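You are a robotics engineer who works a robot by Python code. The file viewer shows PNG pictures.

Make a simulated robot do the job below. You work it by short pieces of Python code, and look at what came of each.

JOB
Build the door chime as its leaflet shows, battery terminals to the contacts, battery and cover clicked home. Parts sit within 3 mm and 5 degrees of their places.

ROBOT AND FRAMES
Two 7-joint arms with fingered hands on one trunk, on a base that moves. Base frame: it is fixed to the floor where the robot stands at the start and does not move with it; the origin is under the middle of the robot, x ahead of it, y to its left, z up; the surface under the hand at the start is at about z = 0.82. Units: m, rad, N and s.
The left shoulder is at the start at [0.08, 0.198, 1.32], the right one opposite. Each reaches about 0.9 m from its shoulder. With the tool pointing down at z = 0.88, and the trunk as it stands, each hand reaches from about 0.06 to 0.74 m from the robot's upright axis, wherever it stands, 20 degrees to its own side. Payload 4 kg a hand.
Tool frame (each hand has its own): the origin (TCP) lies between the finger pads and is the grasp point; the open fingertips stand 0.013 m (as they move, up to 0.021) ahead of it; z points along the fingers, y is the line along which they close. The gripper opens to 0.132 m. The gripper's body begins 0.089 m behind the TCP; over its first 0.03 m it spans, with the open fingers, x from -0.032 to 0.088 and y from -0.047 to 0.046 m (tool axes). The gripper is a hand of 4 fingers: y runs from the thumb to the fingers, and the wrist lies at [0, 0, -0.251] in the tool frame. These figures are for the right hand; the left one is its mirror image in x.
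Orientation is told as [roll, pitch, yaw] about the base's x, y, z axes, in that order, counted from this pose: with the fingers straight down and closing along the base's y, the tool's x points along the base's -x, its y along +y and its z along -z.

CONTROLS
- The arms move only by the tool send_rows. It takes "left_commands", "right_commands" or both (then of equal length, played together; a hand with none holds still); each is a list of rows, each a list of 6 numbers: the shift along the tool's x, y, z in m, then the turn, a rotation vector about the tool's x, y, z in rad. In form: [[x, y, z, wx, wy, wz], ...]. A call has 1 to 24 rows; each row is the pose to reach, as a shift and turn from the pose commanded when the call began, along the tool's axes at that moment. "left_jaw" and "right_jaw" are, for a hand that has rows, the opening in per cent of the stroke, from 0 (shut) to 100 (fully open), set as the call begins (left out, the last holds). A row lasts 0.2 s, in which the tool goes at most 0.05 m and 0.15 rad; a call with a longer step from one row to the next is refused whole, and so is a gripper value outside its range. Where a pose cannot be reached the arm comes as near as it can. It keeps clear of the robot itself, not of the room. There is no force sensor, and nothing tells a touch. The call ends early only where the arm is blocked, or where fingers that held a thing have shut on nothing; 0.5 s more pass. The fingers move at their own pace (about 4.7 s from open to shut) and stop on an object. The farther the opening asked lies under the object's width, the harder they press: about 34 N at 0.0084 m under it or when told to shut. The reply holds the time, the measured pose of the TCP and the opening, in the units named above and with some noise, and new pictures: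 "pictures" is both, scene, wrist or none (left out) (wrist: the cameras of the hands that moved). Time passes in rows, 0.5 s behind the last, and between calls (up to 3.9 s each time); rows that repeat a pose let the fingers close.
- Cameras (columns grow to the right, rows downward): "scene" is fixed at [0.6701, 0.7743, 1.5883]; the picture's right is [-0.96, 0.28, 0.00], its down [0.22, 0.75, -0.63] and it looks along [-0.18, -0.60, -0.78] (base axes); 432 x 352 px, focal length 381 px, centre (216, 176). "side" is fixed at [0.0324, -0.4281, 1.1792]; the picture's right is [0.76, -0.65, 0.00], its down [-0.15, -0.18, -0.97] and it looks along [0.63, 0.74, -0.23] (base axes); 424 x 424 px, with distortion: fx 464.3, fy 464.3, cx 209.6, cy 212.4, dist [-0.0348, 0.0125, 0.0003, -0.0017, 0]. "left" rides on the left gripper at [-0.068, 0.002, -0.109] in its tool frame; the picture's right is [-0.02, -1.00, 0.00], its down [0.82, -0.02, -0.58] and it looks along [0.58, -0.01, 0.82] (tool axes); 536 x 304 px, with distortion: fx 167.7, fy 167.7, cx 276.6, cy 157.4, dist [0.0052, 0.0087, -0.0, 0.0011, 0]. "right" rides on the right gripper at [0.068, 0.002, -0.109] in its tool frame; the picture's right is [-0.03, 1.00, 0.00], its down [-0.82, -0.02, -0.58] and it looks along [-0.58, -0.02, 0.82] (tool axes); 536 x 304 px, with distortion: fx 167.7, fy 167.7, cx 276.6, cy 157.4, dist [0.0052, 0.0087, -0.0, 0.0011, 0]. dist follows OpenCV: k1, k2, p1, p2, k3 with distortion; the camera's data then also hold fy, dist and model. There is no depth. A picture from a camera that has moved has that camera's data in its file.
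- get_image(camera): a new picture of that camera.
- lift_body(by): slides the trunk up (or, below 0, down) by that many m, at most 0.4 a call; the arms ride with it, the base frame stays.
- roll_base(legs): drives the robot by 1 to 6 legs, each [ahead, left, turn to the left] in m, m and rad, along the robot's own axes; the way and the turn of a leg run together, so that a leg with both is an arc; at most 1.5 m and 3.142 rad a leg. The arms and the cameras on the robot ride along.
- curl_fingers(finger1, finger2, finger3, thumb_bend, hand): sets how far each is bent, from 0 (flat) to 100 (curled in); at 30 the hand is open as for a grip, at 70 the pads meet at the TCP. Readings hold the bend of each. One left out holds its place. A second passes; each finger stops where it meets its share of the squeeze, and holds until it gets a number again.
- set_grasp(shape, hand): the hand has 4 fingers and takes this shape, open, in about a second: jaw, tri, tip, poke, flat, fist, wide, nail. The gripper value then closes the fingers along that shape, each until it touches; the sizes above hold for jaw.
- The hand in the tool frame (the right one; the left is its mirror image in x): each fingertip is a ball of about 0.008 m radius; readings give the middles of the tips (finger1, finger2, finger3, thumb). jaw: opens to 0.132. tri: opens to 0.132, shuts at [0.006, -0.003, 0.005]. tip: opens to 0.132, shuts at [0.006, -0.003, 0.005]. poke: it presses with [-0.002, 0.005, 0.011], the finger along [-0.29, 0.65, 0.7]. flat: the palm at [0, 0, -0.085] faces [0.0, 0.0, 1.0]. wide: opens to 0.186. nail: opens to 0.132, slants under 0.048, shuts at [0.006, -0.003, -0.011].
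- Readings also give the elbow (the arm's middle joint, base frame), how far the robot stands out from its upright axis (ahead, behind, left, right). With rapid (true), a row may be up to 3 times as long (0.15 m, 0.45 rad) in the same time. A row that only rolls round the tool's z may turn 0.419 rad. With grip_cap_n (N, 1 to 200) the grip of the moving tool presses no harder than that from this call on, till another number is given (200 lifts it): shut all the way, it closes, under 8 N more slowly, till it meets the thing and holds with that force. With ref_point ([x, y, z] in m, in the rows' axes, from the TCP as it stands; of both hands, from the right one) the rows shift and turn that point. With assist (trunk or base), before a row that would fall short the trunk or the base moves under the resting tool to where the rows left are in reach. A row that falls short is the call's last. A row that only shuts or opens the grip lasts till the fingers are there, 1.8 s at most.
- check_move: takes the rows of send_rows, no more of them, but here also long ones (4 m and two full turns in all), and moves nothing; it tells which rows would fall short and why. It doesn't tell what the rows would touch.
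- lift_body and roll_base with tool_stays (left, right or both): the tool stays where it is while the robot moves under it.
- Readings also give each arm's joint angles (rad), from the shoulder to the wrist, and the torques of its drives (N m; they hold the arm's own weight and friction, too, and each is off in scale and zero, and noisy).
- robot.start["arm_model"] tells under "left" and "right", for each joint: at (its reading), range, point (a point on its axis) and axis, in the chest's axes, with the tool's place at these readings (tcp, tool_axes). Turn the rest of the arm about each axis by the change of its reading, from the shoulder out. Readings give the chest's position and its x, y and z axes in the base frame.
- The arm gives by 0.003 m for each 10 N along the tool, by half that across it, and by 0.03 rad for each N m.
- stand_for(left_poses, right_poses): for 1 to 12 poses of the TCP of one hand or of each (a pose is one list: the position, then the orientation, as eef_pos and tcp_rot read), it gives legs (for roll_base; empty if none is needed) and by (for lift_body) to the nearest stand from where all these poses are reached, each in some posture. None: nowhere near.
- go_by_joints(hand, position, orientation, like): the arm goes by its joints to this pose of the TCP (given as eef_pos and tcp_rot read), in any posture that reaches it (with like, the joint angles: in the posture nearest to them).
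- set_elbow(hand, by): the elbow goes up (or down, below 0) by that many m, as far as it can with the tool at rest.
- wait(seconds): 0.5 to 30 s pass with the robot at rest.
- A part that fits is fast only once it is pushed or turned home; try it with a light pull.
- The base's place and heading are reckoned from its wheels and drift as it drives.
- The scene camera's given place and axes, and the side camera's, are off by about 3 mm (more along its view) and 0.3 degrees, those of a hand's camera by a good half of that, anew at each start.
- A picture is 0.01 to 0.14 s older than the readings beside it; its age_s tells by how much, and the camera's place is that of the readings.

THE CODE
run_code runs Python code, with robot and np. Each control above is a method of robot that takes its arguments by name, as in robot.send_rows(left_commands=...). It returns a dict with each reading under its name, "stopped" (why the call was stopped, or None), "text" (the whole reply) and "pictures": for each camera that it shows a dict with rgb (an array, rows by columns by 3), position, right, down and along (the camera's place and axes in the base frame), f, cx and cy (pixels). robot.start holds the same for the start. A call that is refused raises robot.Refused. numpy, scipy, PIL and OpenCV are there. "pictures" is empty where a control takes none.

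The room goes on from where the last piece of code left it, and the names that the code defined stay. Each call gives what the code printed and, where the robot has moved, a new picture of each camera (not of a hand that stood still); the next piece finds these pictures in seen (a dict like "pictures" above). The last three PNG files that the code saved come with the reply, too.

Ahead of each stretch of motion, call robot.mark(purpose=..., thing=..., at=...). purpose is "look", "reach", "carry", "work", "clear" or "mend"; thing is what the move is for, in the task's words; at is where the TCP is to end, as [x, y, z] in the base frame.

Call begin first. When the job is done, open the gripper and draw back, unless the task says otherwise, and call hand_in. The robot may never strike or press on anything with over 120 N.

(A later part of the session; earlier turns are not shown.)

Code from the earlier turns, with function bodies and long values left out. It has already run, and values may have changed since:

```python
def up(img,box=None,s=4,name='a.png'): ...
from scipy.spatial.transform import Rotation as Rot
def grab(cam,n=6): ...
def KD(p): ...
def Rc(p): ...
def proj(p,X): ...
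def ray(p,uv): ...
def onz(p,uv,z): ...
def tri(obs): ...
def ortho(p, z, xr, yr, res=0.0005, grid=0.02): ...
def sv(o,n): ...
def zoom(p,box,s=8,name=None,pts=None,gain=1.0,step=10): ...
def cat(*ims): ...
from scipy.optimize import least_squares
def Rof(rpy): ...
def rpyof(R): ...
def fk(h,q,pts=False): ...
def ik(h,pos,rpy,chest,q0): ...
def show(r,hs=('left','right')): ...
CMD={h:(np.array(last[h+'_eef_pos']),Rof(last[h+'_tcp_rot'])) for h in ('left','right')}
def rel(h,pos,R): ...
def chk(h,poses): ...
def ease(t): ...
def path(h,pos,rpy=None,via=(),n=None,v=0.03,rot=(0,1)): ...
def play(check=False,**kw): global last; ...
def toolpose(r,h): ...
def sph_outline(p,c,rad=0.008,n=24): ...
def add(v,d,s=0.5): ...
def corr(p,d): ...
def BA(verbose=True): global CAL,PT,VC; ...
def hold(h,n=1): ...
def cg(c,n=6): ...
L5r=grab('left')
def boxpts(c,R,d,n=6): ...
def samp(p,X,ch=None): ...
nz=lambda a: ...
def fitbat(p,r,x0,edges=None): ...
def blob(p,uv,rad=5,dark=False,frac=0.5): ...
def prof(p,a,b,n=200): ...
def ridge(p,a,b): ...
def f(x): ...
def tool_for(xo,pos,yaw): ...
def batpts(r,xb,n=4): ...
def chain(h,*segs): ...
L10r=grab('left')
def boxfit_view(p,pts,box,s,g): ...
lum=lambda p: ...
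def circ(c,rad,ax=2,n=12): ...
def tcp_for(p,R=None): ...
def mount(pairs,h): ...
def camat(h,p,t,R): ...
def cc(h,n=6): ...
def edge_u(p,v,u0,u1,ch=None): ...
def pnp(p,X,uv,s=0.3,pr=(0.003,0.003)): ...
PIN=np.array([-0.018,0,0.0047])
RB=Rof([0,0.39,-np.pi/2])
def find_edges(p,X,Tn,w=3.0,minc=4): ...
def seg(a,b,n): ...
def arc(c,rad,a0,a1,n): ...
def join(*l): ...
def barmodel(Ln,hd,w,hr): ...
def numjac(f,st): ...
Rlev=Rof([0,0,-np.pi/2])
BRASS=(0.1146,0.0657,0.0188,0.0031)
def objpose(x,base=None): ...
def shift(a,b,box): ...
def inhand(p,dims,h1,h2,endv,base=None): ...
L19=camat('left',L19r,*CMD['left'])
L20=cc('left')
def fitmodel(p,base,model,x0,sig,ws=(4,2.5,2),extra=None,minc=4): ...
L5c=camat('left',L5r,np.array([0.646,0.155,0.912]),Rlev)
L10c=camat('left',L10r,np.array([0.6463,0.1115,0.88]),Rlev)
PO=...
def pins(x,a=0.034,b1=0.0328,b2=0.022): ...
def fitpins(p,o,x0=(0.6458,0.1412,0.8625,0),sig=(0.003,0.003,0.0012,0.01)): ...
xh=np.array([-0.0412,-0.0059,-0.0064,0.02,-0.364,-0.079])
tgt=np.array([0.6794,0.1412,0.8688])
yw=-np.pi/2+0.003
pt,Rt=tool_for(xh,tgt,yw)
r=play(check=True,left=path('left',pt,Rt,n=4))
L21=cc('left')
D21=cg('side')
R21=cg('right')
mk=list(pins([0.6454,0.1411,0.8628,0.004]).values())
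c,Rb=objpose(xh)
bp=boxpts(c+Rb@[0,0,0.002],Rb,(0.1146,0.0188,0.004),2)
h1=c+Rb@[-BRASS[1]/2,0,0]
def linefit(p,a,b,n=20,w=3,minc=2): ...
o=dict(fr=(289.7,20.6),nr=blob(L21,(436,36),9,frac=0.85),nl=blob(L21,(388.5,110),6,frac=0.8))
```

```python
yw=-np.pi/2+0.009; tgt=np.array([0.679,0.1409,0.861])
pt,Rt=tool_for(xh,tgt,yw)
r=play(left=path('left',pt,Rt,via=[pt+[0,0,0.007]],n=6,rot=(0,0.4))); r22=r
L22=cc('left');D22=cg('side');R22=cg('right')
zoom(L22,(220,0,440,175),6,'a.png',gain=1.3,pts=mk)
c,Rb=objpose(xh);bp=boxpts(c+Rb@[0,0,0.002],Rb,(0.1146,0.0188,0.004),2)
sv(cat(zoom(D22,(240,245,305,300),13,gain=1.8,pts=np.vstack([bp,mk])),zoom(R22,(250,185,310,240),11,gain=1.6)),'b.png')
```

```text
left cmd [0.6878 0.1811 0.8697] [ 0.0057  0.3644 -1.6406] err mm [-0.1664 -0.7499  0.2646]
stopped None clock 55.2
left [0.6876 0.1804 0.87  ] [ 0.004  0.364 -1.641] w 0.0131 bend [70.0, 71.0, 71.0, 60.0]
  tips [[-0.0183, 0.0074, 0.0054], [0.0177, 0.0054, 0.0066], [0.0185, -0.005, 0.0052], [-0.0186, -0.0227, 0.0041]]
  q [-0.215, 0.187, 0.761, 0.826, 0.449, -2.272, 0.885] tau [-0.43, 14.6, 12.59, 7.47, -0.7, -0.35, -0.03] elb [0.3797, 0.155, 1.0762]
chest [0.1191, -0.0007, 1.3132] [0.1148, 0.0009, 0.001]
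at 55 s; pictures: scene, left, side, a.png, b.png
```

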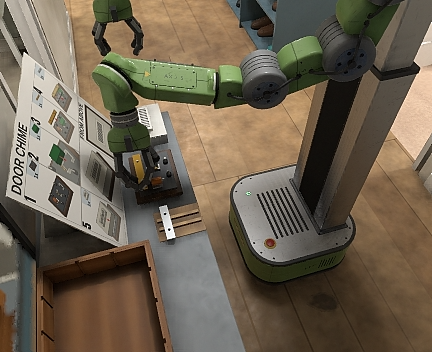

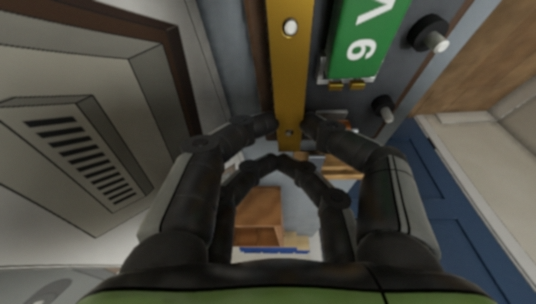

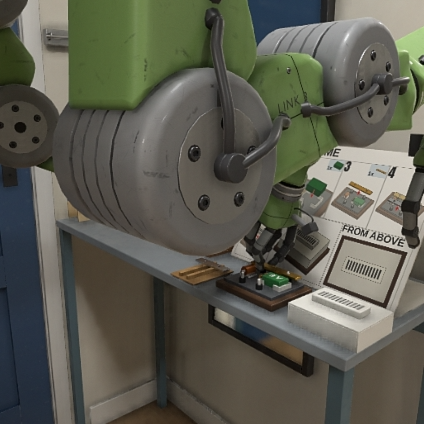

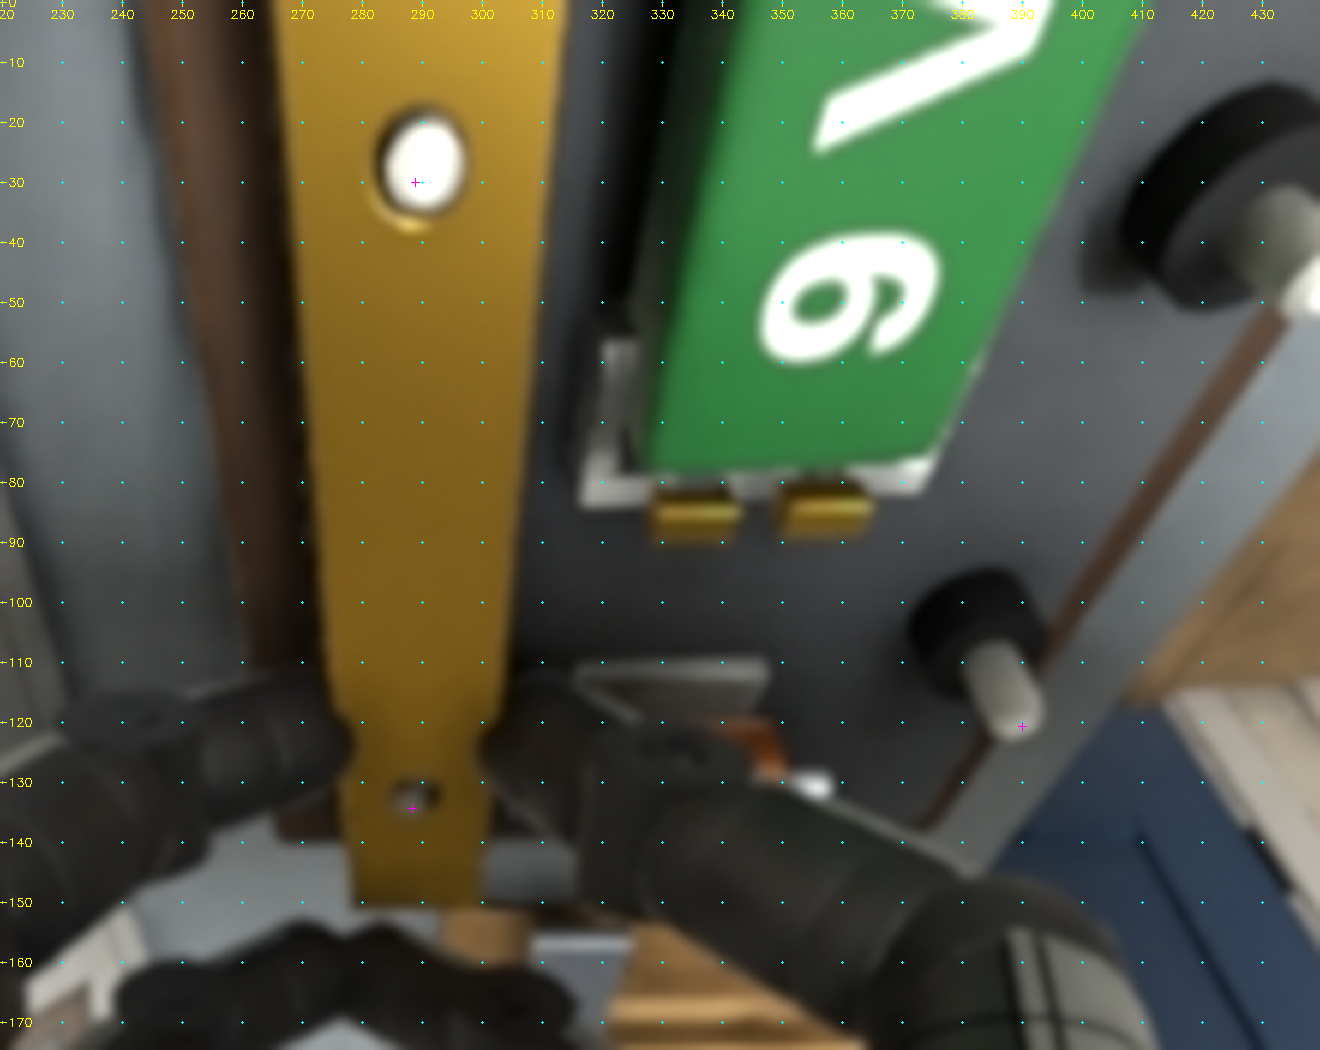

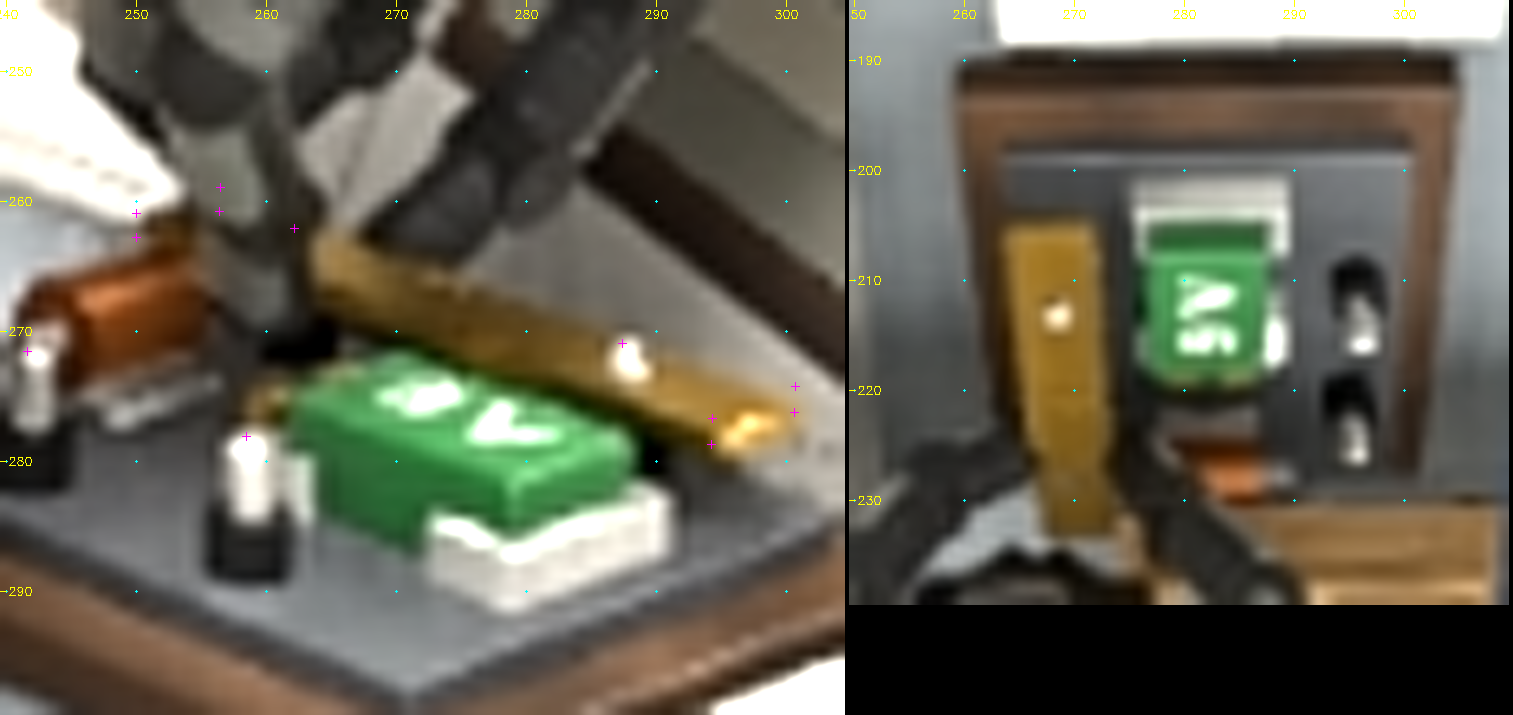

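```python
yw=-np.pi/2+0.005; tgt=np.array([0.679,0.1405,0.8542])
pt,Rt=tool_for(xh,tgt,yw)
r=play(left=path('left',pt,Rt,n=4)); r23=r
L23=cc('left');D23=cg('side');R23=cg('right')
zoom(L23,(220,0,440,175),5,'a.png',gain=1.3,pts=mk)
c,Rb=objpose(xh);bp=boxpts(c+Rb@[0,0,0.002],Rb,(0.1146,0.0188,0.004),2)
sv(cat(zoom(D23,(240,245,305,300),13,gain=1.8,pts=np.vstack([bp,mk])),zoom(R23,(250,185,310,240),11,gain=1.6)),'b.png')
```

```text
left cmd [0.6879 0.1807 0.8629] [ 0.0057  0.3644 -1.6446] err mm [ 0.6727 -0.4145  1.8646]
stopped None clock 56.3
left [0.6886 0.1803 0.8648] [ 0.005  0.364 -1.649] w 0.0131 bend [70.0, 71.0, 71.0, 60.0]
  tips [[-0.0183, 0.0074, 0.0054], [0.0177, 0.0054, 0.0066], [0.0185, -0.005, 0.0052], [-0.0186, -0.0227, 0.0041]]
  q [-0.215, 0.185, 0.749, 0.829, 0.436, -2.248, 0.867] tau [-0.6, 12.22, 11.03, 6.55, -0.25, -0.08, -0.02] elb [0.3779, 0.1567, 1.0791]
chest [0.1181, -0.0003, 1.3136] [0.1148, 0.0009, 0.001]
at 56 s; pictures: scene, left, side, a.png, b.png
```

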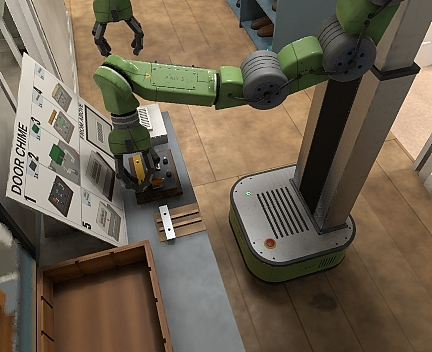

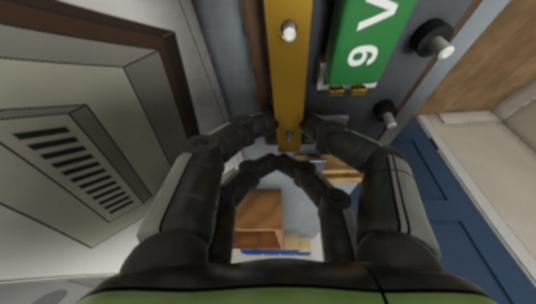

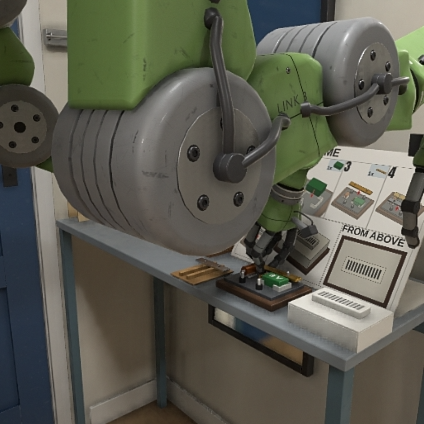

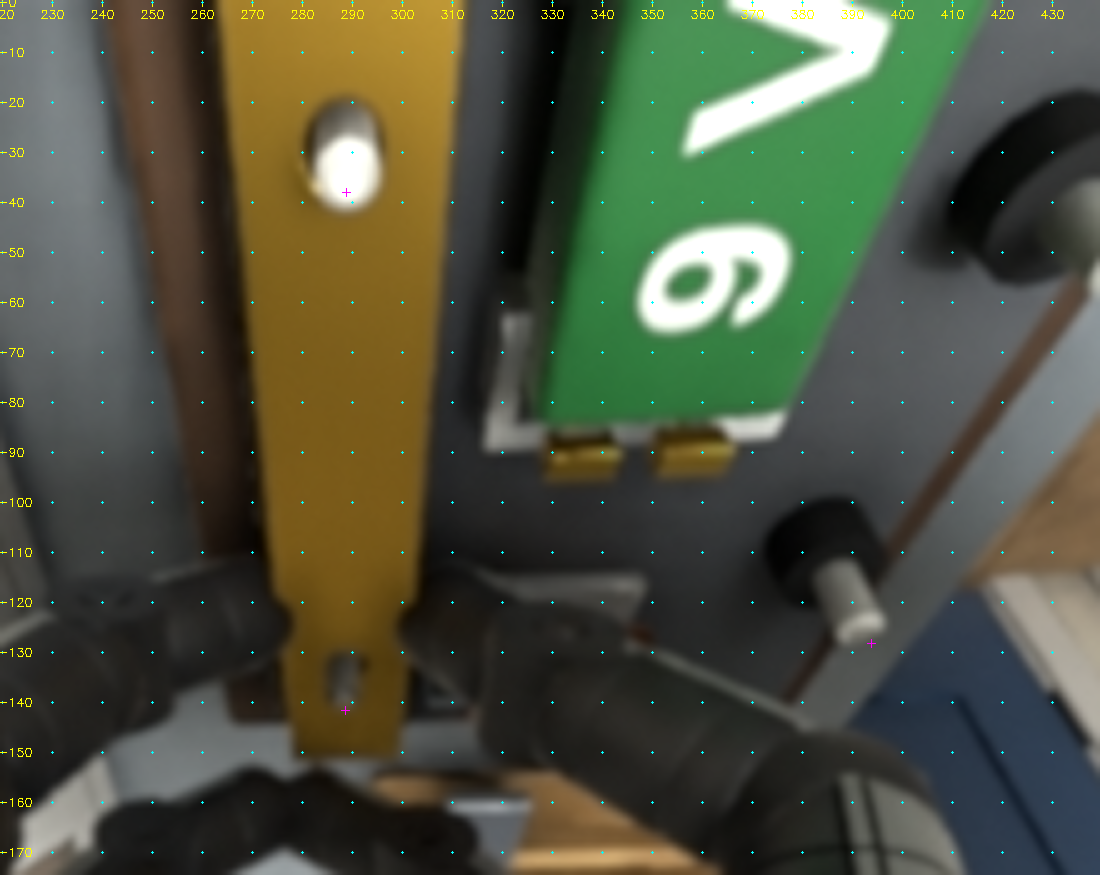

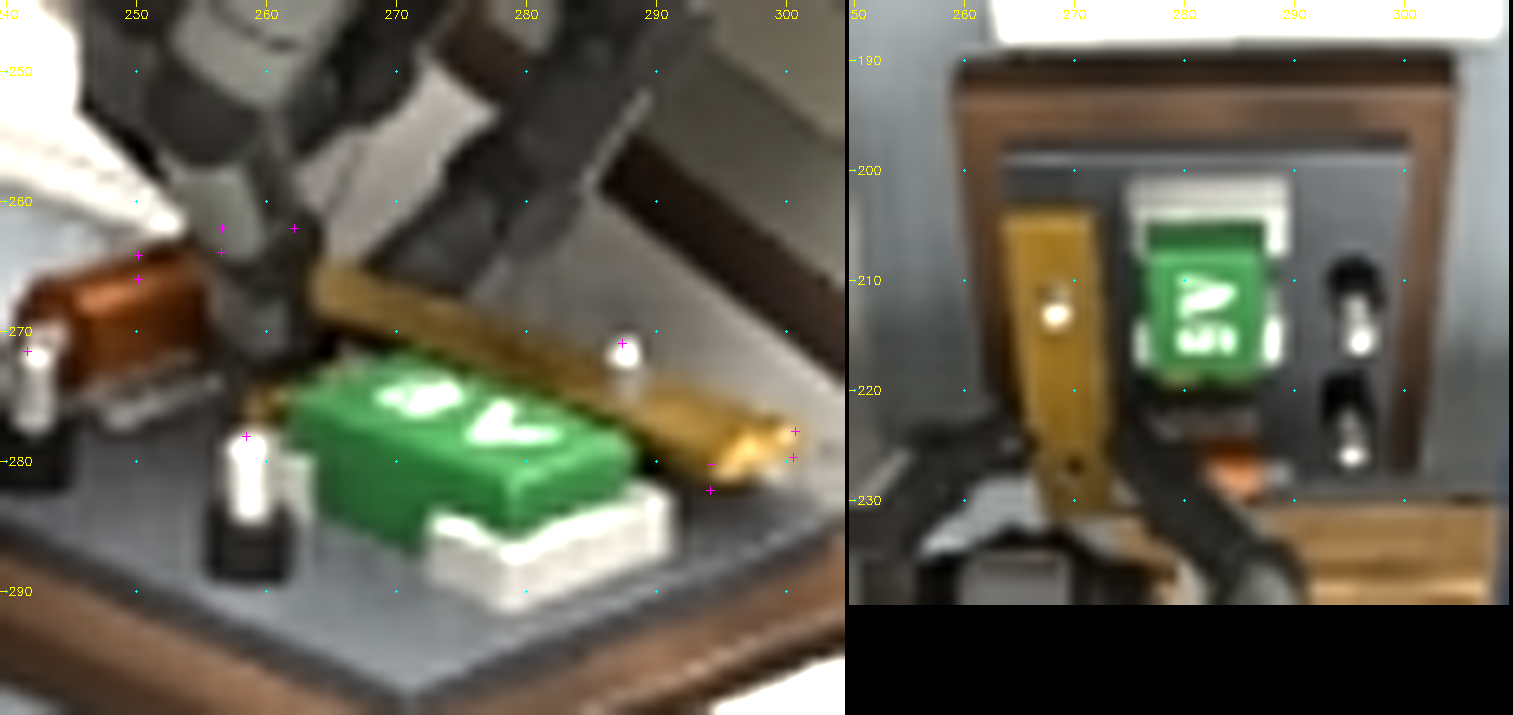

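```python
robot.mark(purpose='clear',thing='brass chime bar',at=(CMD['left'][0]+[-0.0005,0,0.0015]).tolist())
r=play(left=chain('left',dict(pos=CMD['left'][0]+[-0.0005,0,0.0015],n=4)),left_jaw=29)
L24=cc('left');D24=cg('side')
tips=np.array(r['left_fingertips'])
if tips[3,1]<-0.0255 and tips[0,1]>0.015:
    robot.mark(purpose='reach',thing='steel chime bar',at=tcp_for([0.6445,0.3137,0.8355]).tolist())
    tg=tcp_for([0.6445,0.3137,0.85]); p0=CMD['left'][0]
    r=play(check=True,left=path('left',tg,RB,via=[p0+[0,0,0.055],p0+[-0.012,0.02,0.055],tg+[0,0,0.055]],n=14,rot=(0.25,1)))
L25=cc('left');D25=cg('side');R25=cg('right')
sv(cat(zoom(L24,(220,0,360,175),5,gain=1.3),zoom(L25,(210,0,350,175),5,gain=1.3)),'a.png')
bp=boxpts([0.6804,0.1407,0.853],np.eye(3),(0.0188,0.1146,0.004),2)
sv(cat(zoom(D25,(240,245,305,300),13,gain=1.8,pts=bp),zoom(R25,(250,185,310,240),11,gain=1.6)),'b.png')
```

```text
left cmd [0.6874 0.1807 0.8644] [ 0.0057  0.3644 -1.6446] err mm [ 0.1727 -2.0145  0.7646]
stopped None clock 62.0
left [0.6876 0.1787 0.8652] [ 0.002  0.362 -1.648] w 0.0465 bend [59.0, 58.0, 58.0, 53.0]
  tips [[-0.0178, 0.0266, 0.0057], [0.017, 0.0272, 0.0057], [0.0182, -0.0277, 0.0057], [-0.0193, -0.0357, 0.0048]]
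  q [-0.216, 0.187, 0.754, 0.826, 0.445, -2.257, 0.874] tau [0.46, 12.3, 11.56, 7.03, -1.09, -0.67, -0.02] elb [0.3793, 0.1563, 1.0793]
chest [0.1186, -0.0006, 1.3135] [0.1148, 0.0009, 0.001]
left cmd [0.6445 0.3286 0.8612] [ 0.      0.39   -1.5708] err mm [ 0.7    -0.4615 -0.5905]
stopped None clock 71.7
left [0.6452 0.3281 0.8606] [ 0.004  0.392 -1.572] w 0.0376 bend [59.0, 58.0, 58.0, 58.0]
  tips [[-0.0178, 0.0266, 0.0057], [0.017, 0.0272, 0.0057], [0.0182, -0.0277, 0.0057], [-0.0173, -0.0276, 0.0047]]
  q [0.079, 0.003, 0.766, 1.058, 0.389, -2.215, 0.614] tau [-0.69, 12.32, 11.9, 7.3, -0.43, -0.29, 0.06] elb [0.339, 0.2074, 1.052]
chest [0.1178, -0.0007, 1.3146] [0.1148, 0.0009, 0.001]
at 72 s; pictures: scene, left, side, a.png, b.png
```

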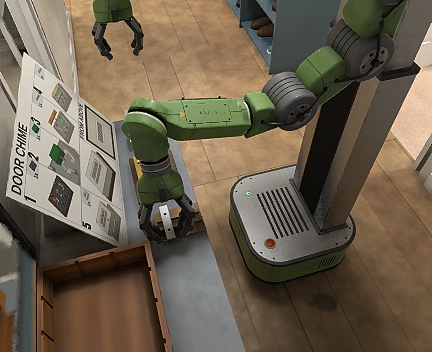

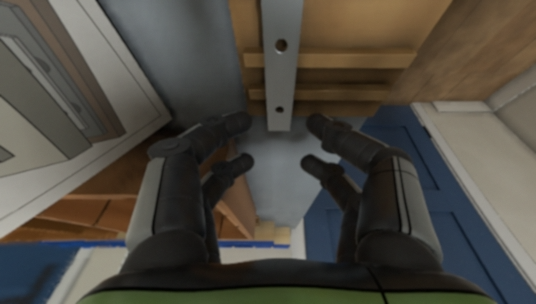

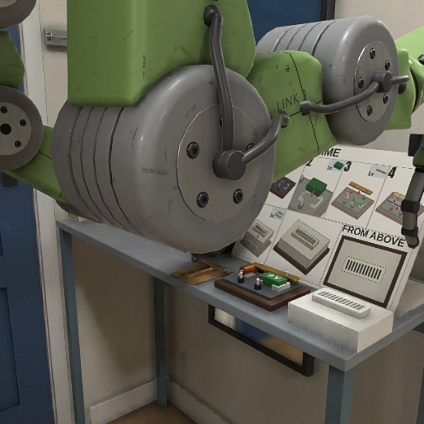

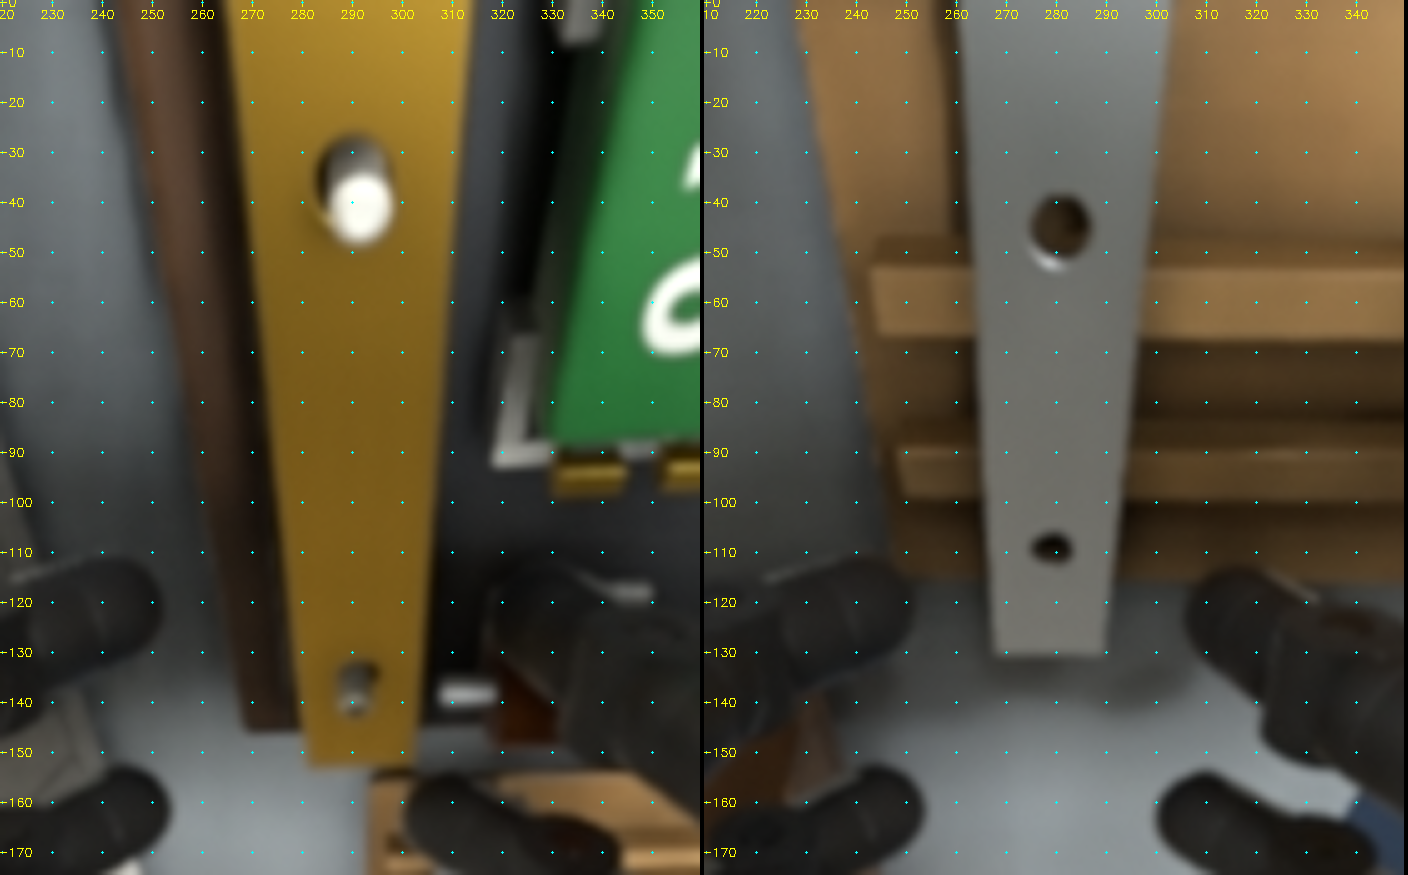

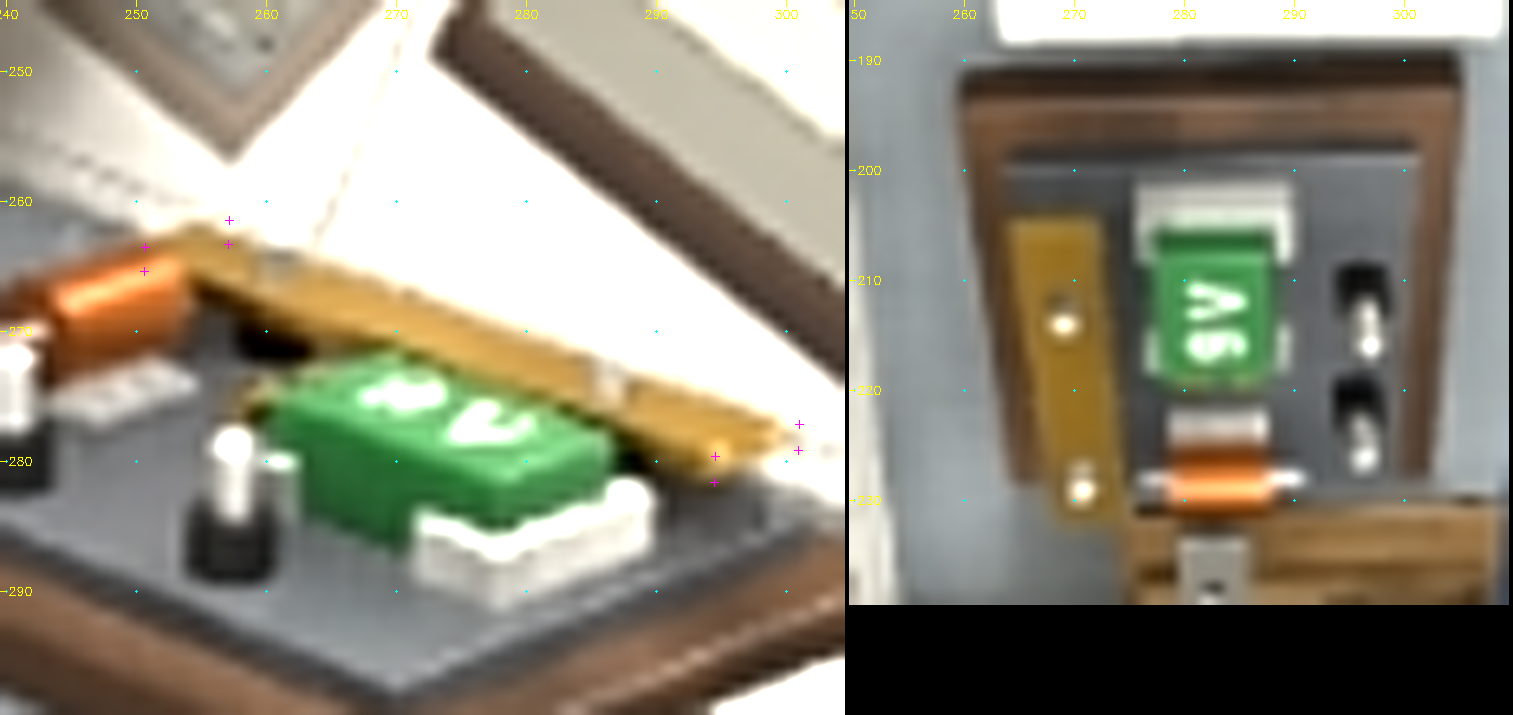

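```python
print('tray corner',onz(VC['L2'],(479,36.5),0.892),tri([(VC['L2'],(479,36.5)),(VC['S'],(148.5,239.5)),(VC['D'],(208,229))]))
x,e,Xw=fitmodel(L25,(np.array([0.6445,0.2897,0.837]),Rlev),lambda Ln,w,hr:barmodel(Ln,0.044,w,hr),[0,0,0,0,0,0,0.091,0.0188,0.0031],[.003,.003,.001,.002,.002,.02,.003,.001,.001]); print(x*1000,e)
for nm,uv,z in (('near hole',(280.8,45.8),0.837),('far hole',(279.2,109.3),0.837),('end',(278.5,130.8),0.837),('rail',(258,99.6),0.833),('rail',(305,100),0.833),('rail',(305,89.5),0.833),('rail',(305,67.2),0.833),('rail',(305,53),0.833)): print(nm,onz(L25,uv,z))
for z in (0.823,0.825,0.827): print(z,'rail foot',onz(L25,(320,84),z),'plate far',onz(L25,(300,115.5),z))
zoom(L25,(130,20,380,190),5,'a.png',gain=1.6,pts=Xw)
```

```text
tray corner [0.6919 0.3564 0.892 ] (array([0.6915, 0.3565, 0.8907]), [array([-2.72,  0.94]), array([ 0.05, -0.27]), array([ 0.24, -0.17])])
[  0.4423  -0.4724  -0.6569  -0.062    0.2877 -13.0144  91.0204  18.9832   3.1362] 0.10039907739664067
near hole [0.6442 0.2687 0.837 ]
far hole [0.6436 0.3125 0.837 ]
end [0.6434 0.3368 0.837 ]
rail [0.6596 0.3072 0.833 ]
rail [0.6246 0.3066 0.833 ]
rail [0.626  0.2977 0.833 ]
rail [0.6286 0.2821 0.833 ]
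rail [0.63   0.2739 0.833 ]
0.823 rail foot [0.6137 0.2999 0.823 ] plate far [0.6242 0.3315 0.823 ]
0.825 rail foot [0.6143 0.2986 0.825 ] plate far [0.6246 0.3296 0.825 ]
0.827 rail foot [0.6149 0.2973 0.827 ] plate far [0.625  0.3277 0.827 ]
at 72 s; pictures: a.png
```

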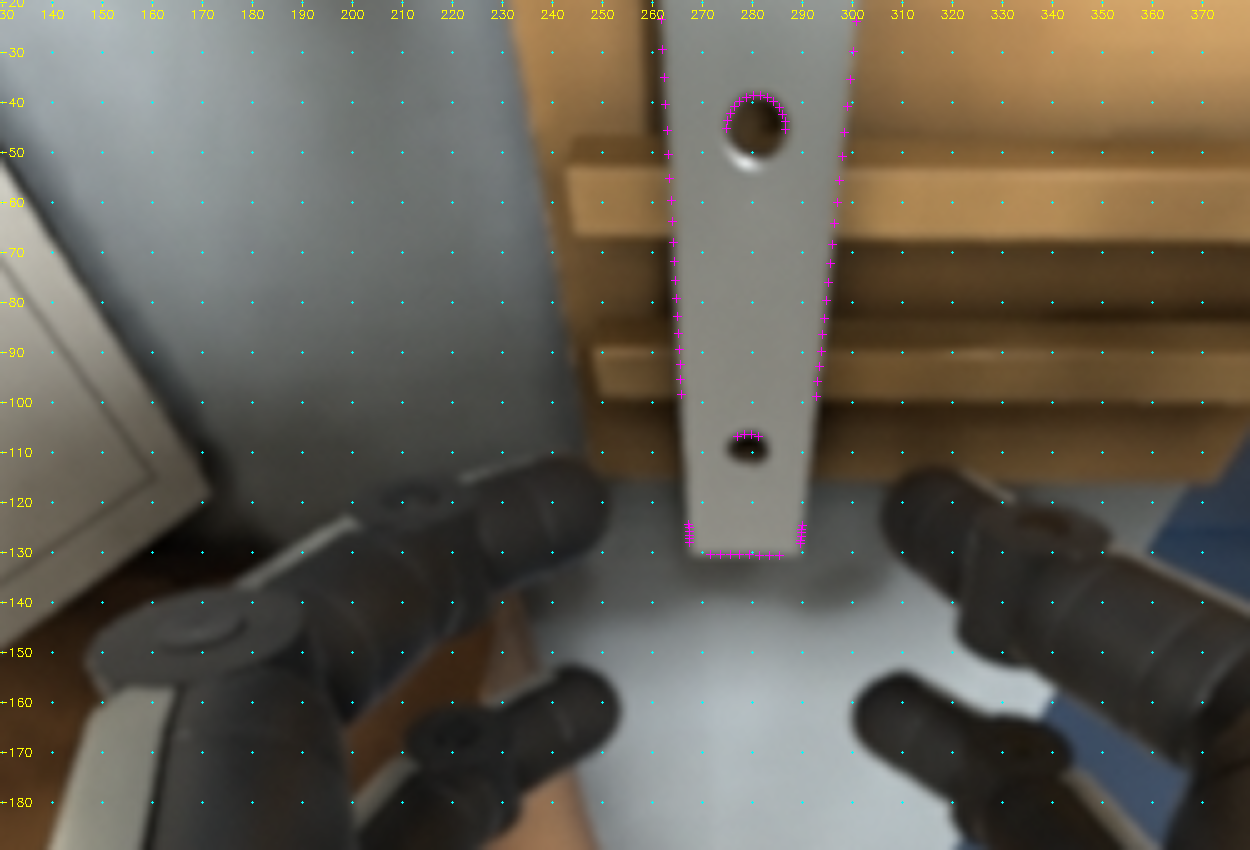

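```python
STEEL=(0.091,0.044,0.0189,0.0031)
RS=Rof([0,0.39,-np.pi/2+0.012]); tg=tcp_for([0.6437,0.3139,0.8359],RS)
r=play(left=path('left',tg,RS,n=5),left_jaw=21)
L26=cc('left')
if r['stopped'] is None and abs(r['left_eef_pos'][2]-tg[2])<0.002:
    r=play(left=hold('left',1),left_jaw=0,grip_cap_n=16)
L27=cc('left')
sv(cat(zoom(L26,(215,0,340,175),6,gain=1.5),zoom(L27,(215,0,340,175),6,gain=1.5)),'a.png')
```

```text
left cmd [0.6435 0.3288 0.8471] [-0.      0.39   -1.5588] err mm [-0.7217 -0.1604  0.3095]
stopped None clock 73.1
left [0.6428 0.3286 0.8474] [ 0.002  0.39  -1.564] w 0.0287 bend [62.0, 62.0, 62.0, 61.0]
  tips [[-0.0182, 0.0223, 0.0047], [0.018, 0.0216, 0.0052], [0.0179, -0.022, 0.0049], [-0.018, -0.023, 0.0046]]
  q [0.079, 0.012, 0.738, 1.044, 0.363, -2.171, 0.607] tau [-0.82, 11.33, 11.97, 7.59, -0.41, -0.09, 0.0] elb [0.336, 0.2102, 1.0494]
chest [0.1177, -0.0006, 1.3146] [0.1148, 0.0009, 0.001]
left cmd [0.6435 0.3288 0.8471] [-0.      0.39   -1.5588] err mm [-0.7217 -0.1604 -0.0905]
stopped None clock 74.8
left [0.6428 0.3286 0.847 ] [ 0.002  0.39  -1.564] w 0.01 bend [66.0, 71.0, 71.0, 65.0]
  tips [[-0.018, 0.0145, 0.0043], [0.0183, 0.0062, 0.0044], [0.0182, -0.0052, 0.0036], [-0.0175, -0.0147, 0.0052]]
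  q [0.079, 0.01, 0.738, 1.044, 0.363, -2.169, 0.607] tau [-0.79, 11.95, 12.01, 7.67, -0.47, -0.22, 0.01] elb [0.336, 0.2102, 1.0494]
chest [0.1178, -0.0006, 1.3146] [0.1148, 0.0009, 0.001]
at 75 s; pictures: scene, left, side, a.png
```

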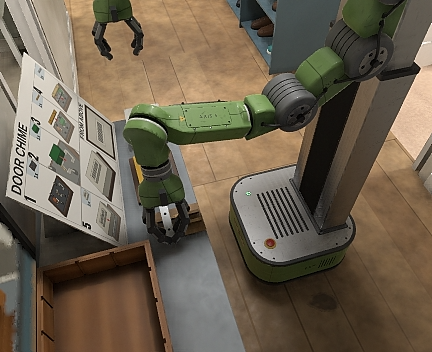

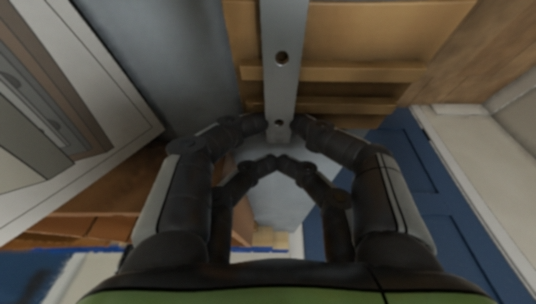

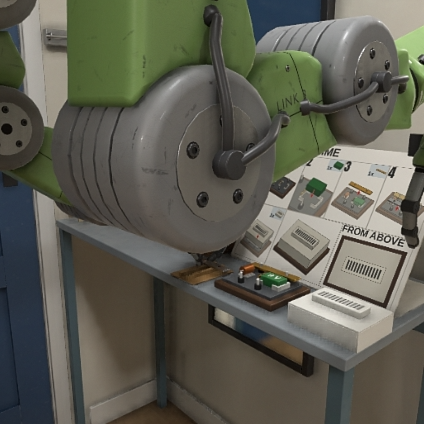

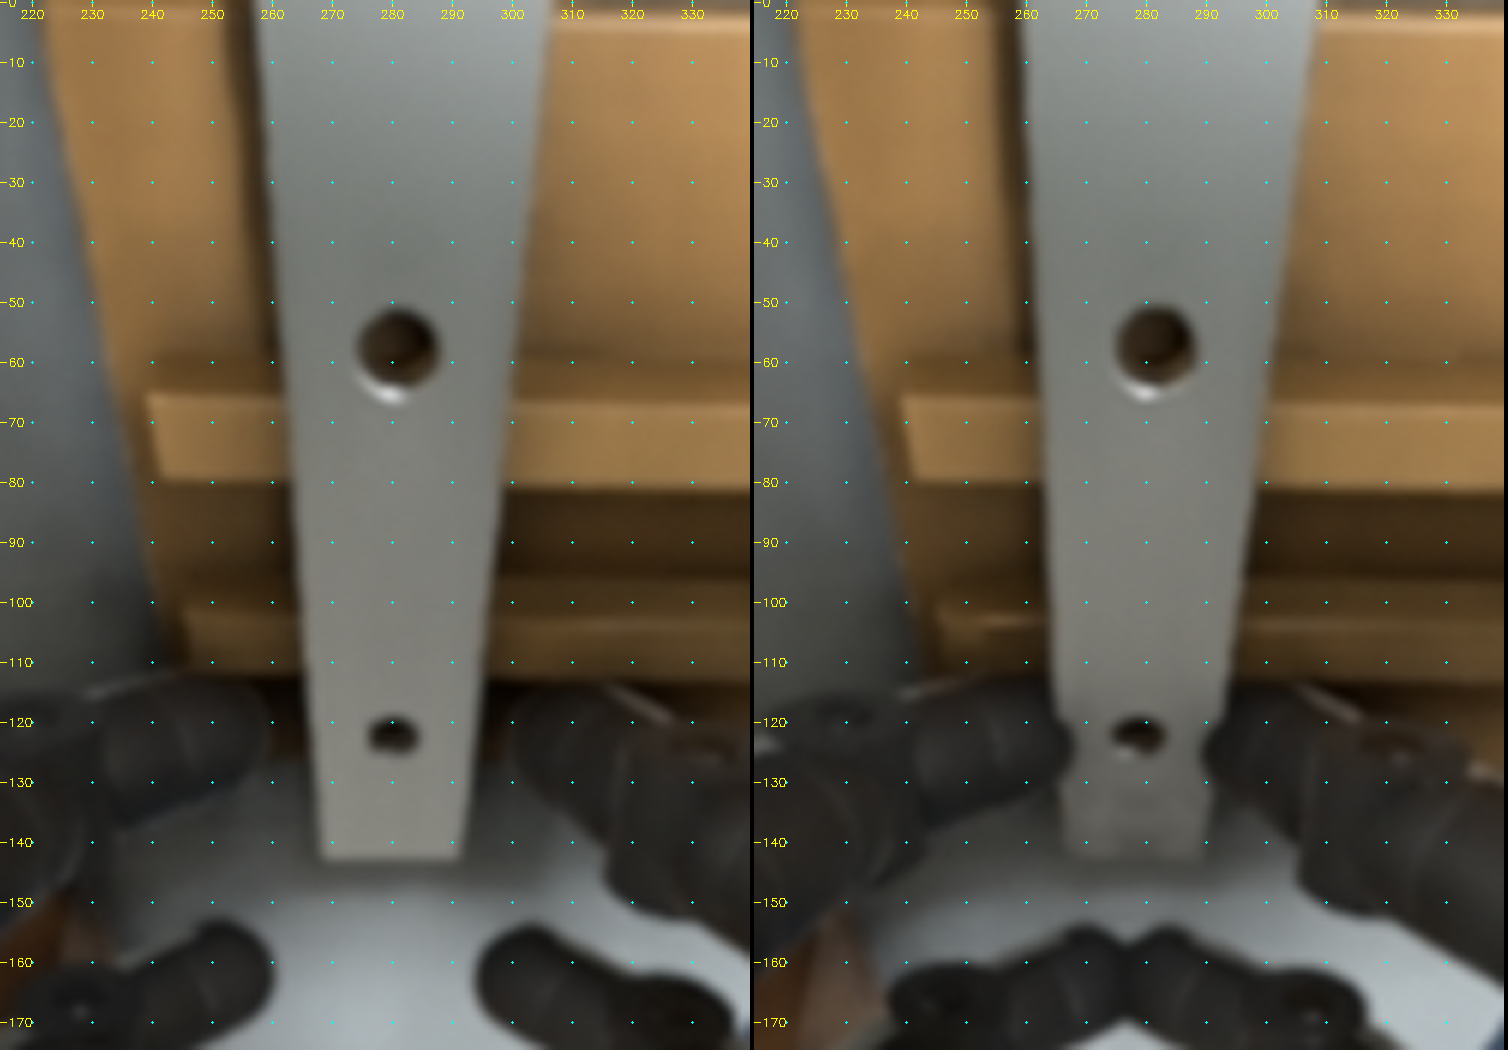

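```python
xs,Xw=inhand(L27,STEEL,(281.3,58.5),(278.7,122.5),142.7); print(xs)
t,R=CMD['left']; c,Rb=objpose(xs); Rb=Rof([0,0,rpyof(Rb)[2]]); xs[3:]=Rot.from_matrix(R.T@Rb).as_rotvec()
pt,Rt=tool_for(xs,[0.624,0.146,0.882],-np.pi/2+0.01); print(pt,rpyof(Rt))
assert abs(rpyof(Rt)[2]+np.pi/2)<0.1
robot.mark(purpose='carry',thing='steel chime bar',at=tool_for(xs,[0.61,0.142,0.855],-np.pi/2)[0].tolist())
r=play(check=True,left=path('left',pt,Rt,via=[t+[0,0,0.07],t+[-0.004,-0.005,0.065]],n=17)); r28=r
L28=cc('left');D28=cg('side')
zoom(L28,(140,0,350,175),7,'a.png',gain=1.2,pts=mk)
```

```text
bar [0.6435 0.2895 0.8376] [ 0.0055 -0.0021 -1.5574] rms 0.17238266562608826 pinch in bar [0.024  0.0005 0.0021]
[-0.0399 -0.0005 -0.0061 -0.0052 -0.3921 -0.0024]
[0.6241 0.1853 0.8915] [ 0.      0.39   -1.5622]
left cmd [0.6241 0.1853 0.8915] [-0.      0.39   -1.5622] err mm [-1.4237 -0.3582  0.1773]
stopped None clock 78.8
left [0.6227 0.1849 0.8917] [ 0.001  0.392 -1.566] w 0.0106 bend [66.0, 71.0, 71.0, 65.0]
  tips [[-0.018, 0.0145, 0.0043], [0.0183, 0.0062, 0.0044], [0.0182, -0.0052, 0.0036], [-0.0178, -0.016, 0.0042]]
  q [-0.25, -0.103, 1.016, 0.949, 0.586, -2.512, 1.117] tau [-1.1, 11.12, 12.37, 7.79, -0.5, -0.18, -0.02] elb [0.3271, 0.1624, 1.0718]
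chest [0.1183, 0.0003, 1.3124] [0.1148, 0.0009, 0.001]
at 79 s; pictures: scene, left, side, a.png
```

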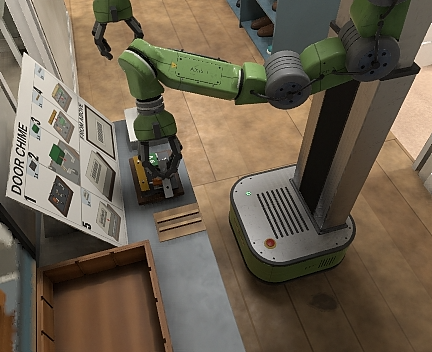

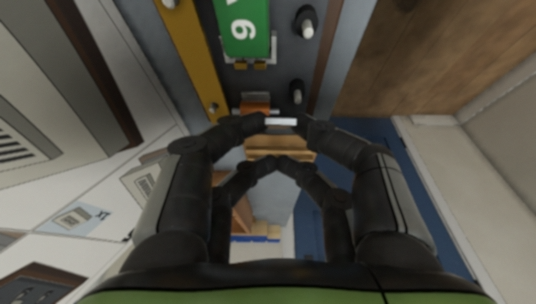

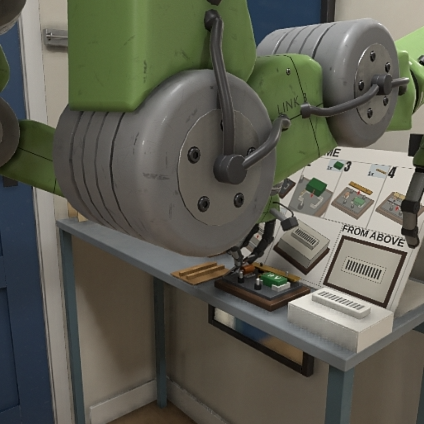

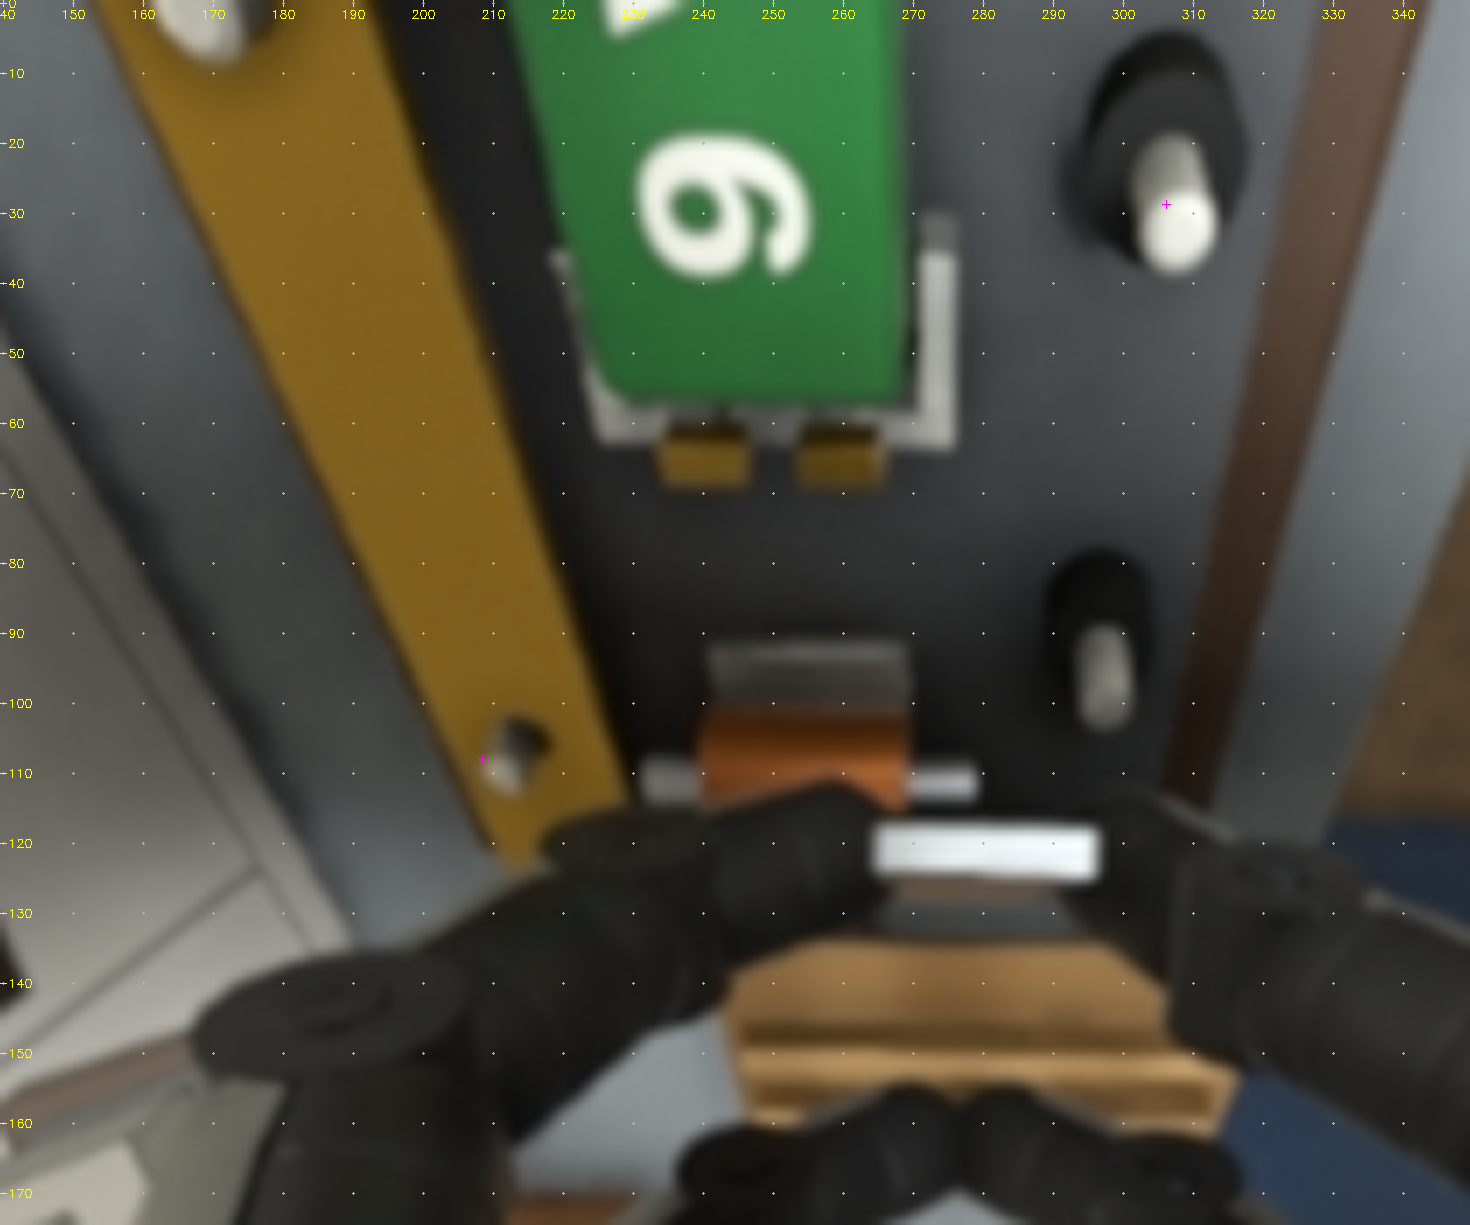

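```python
S28=cg('scene');R28=cg('right');D28=cg('side',12)
t,R=CMD['left']; pin=t+R@PIN; print(pin)
d=ray(L28,(280,124)); print(d)
ends=np.array([pin-0.0215*d,pin,pin+0.0695*d]); print(ends)
zoom(D28,(165,235,305,315),10,'a.png',gain=1.8,pts=ends)
sv(cat(zoom(S28,(125,135,215,245),9,gain=1.4,pts=ends),zoom(R28,(250,185,320,250),10,gain=1.6,pts=ends)),'b.png')
```

```text
[0.6243 0.1704 0.8803]
[-0.0349  0.7219 -0.6911]
[[0.625  0.1549 0.8952]
 [0.6243 0.1704 0.8803]
 [0.6218 0.2206 0.8323]]
at 79 s; pictures: a.png, b.png
```

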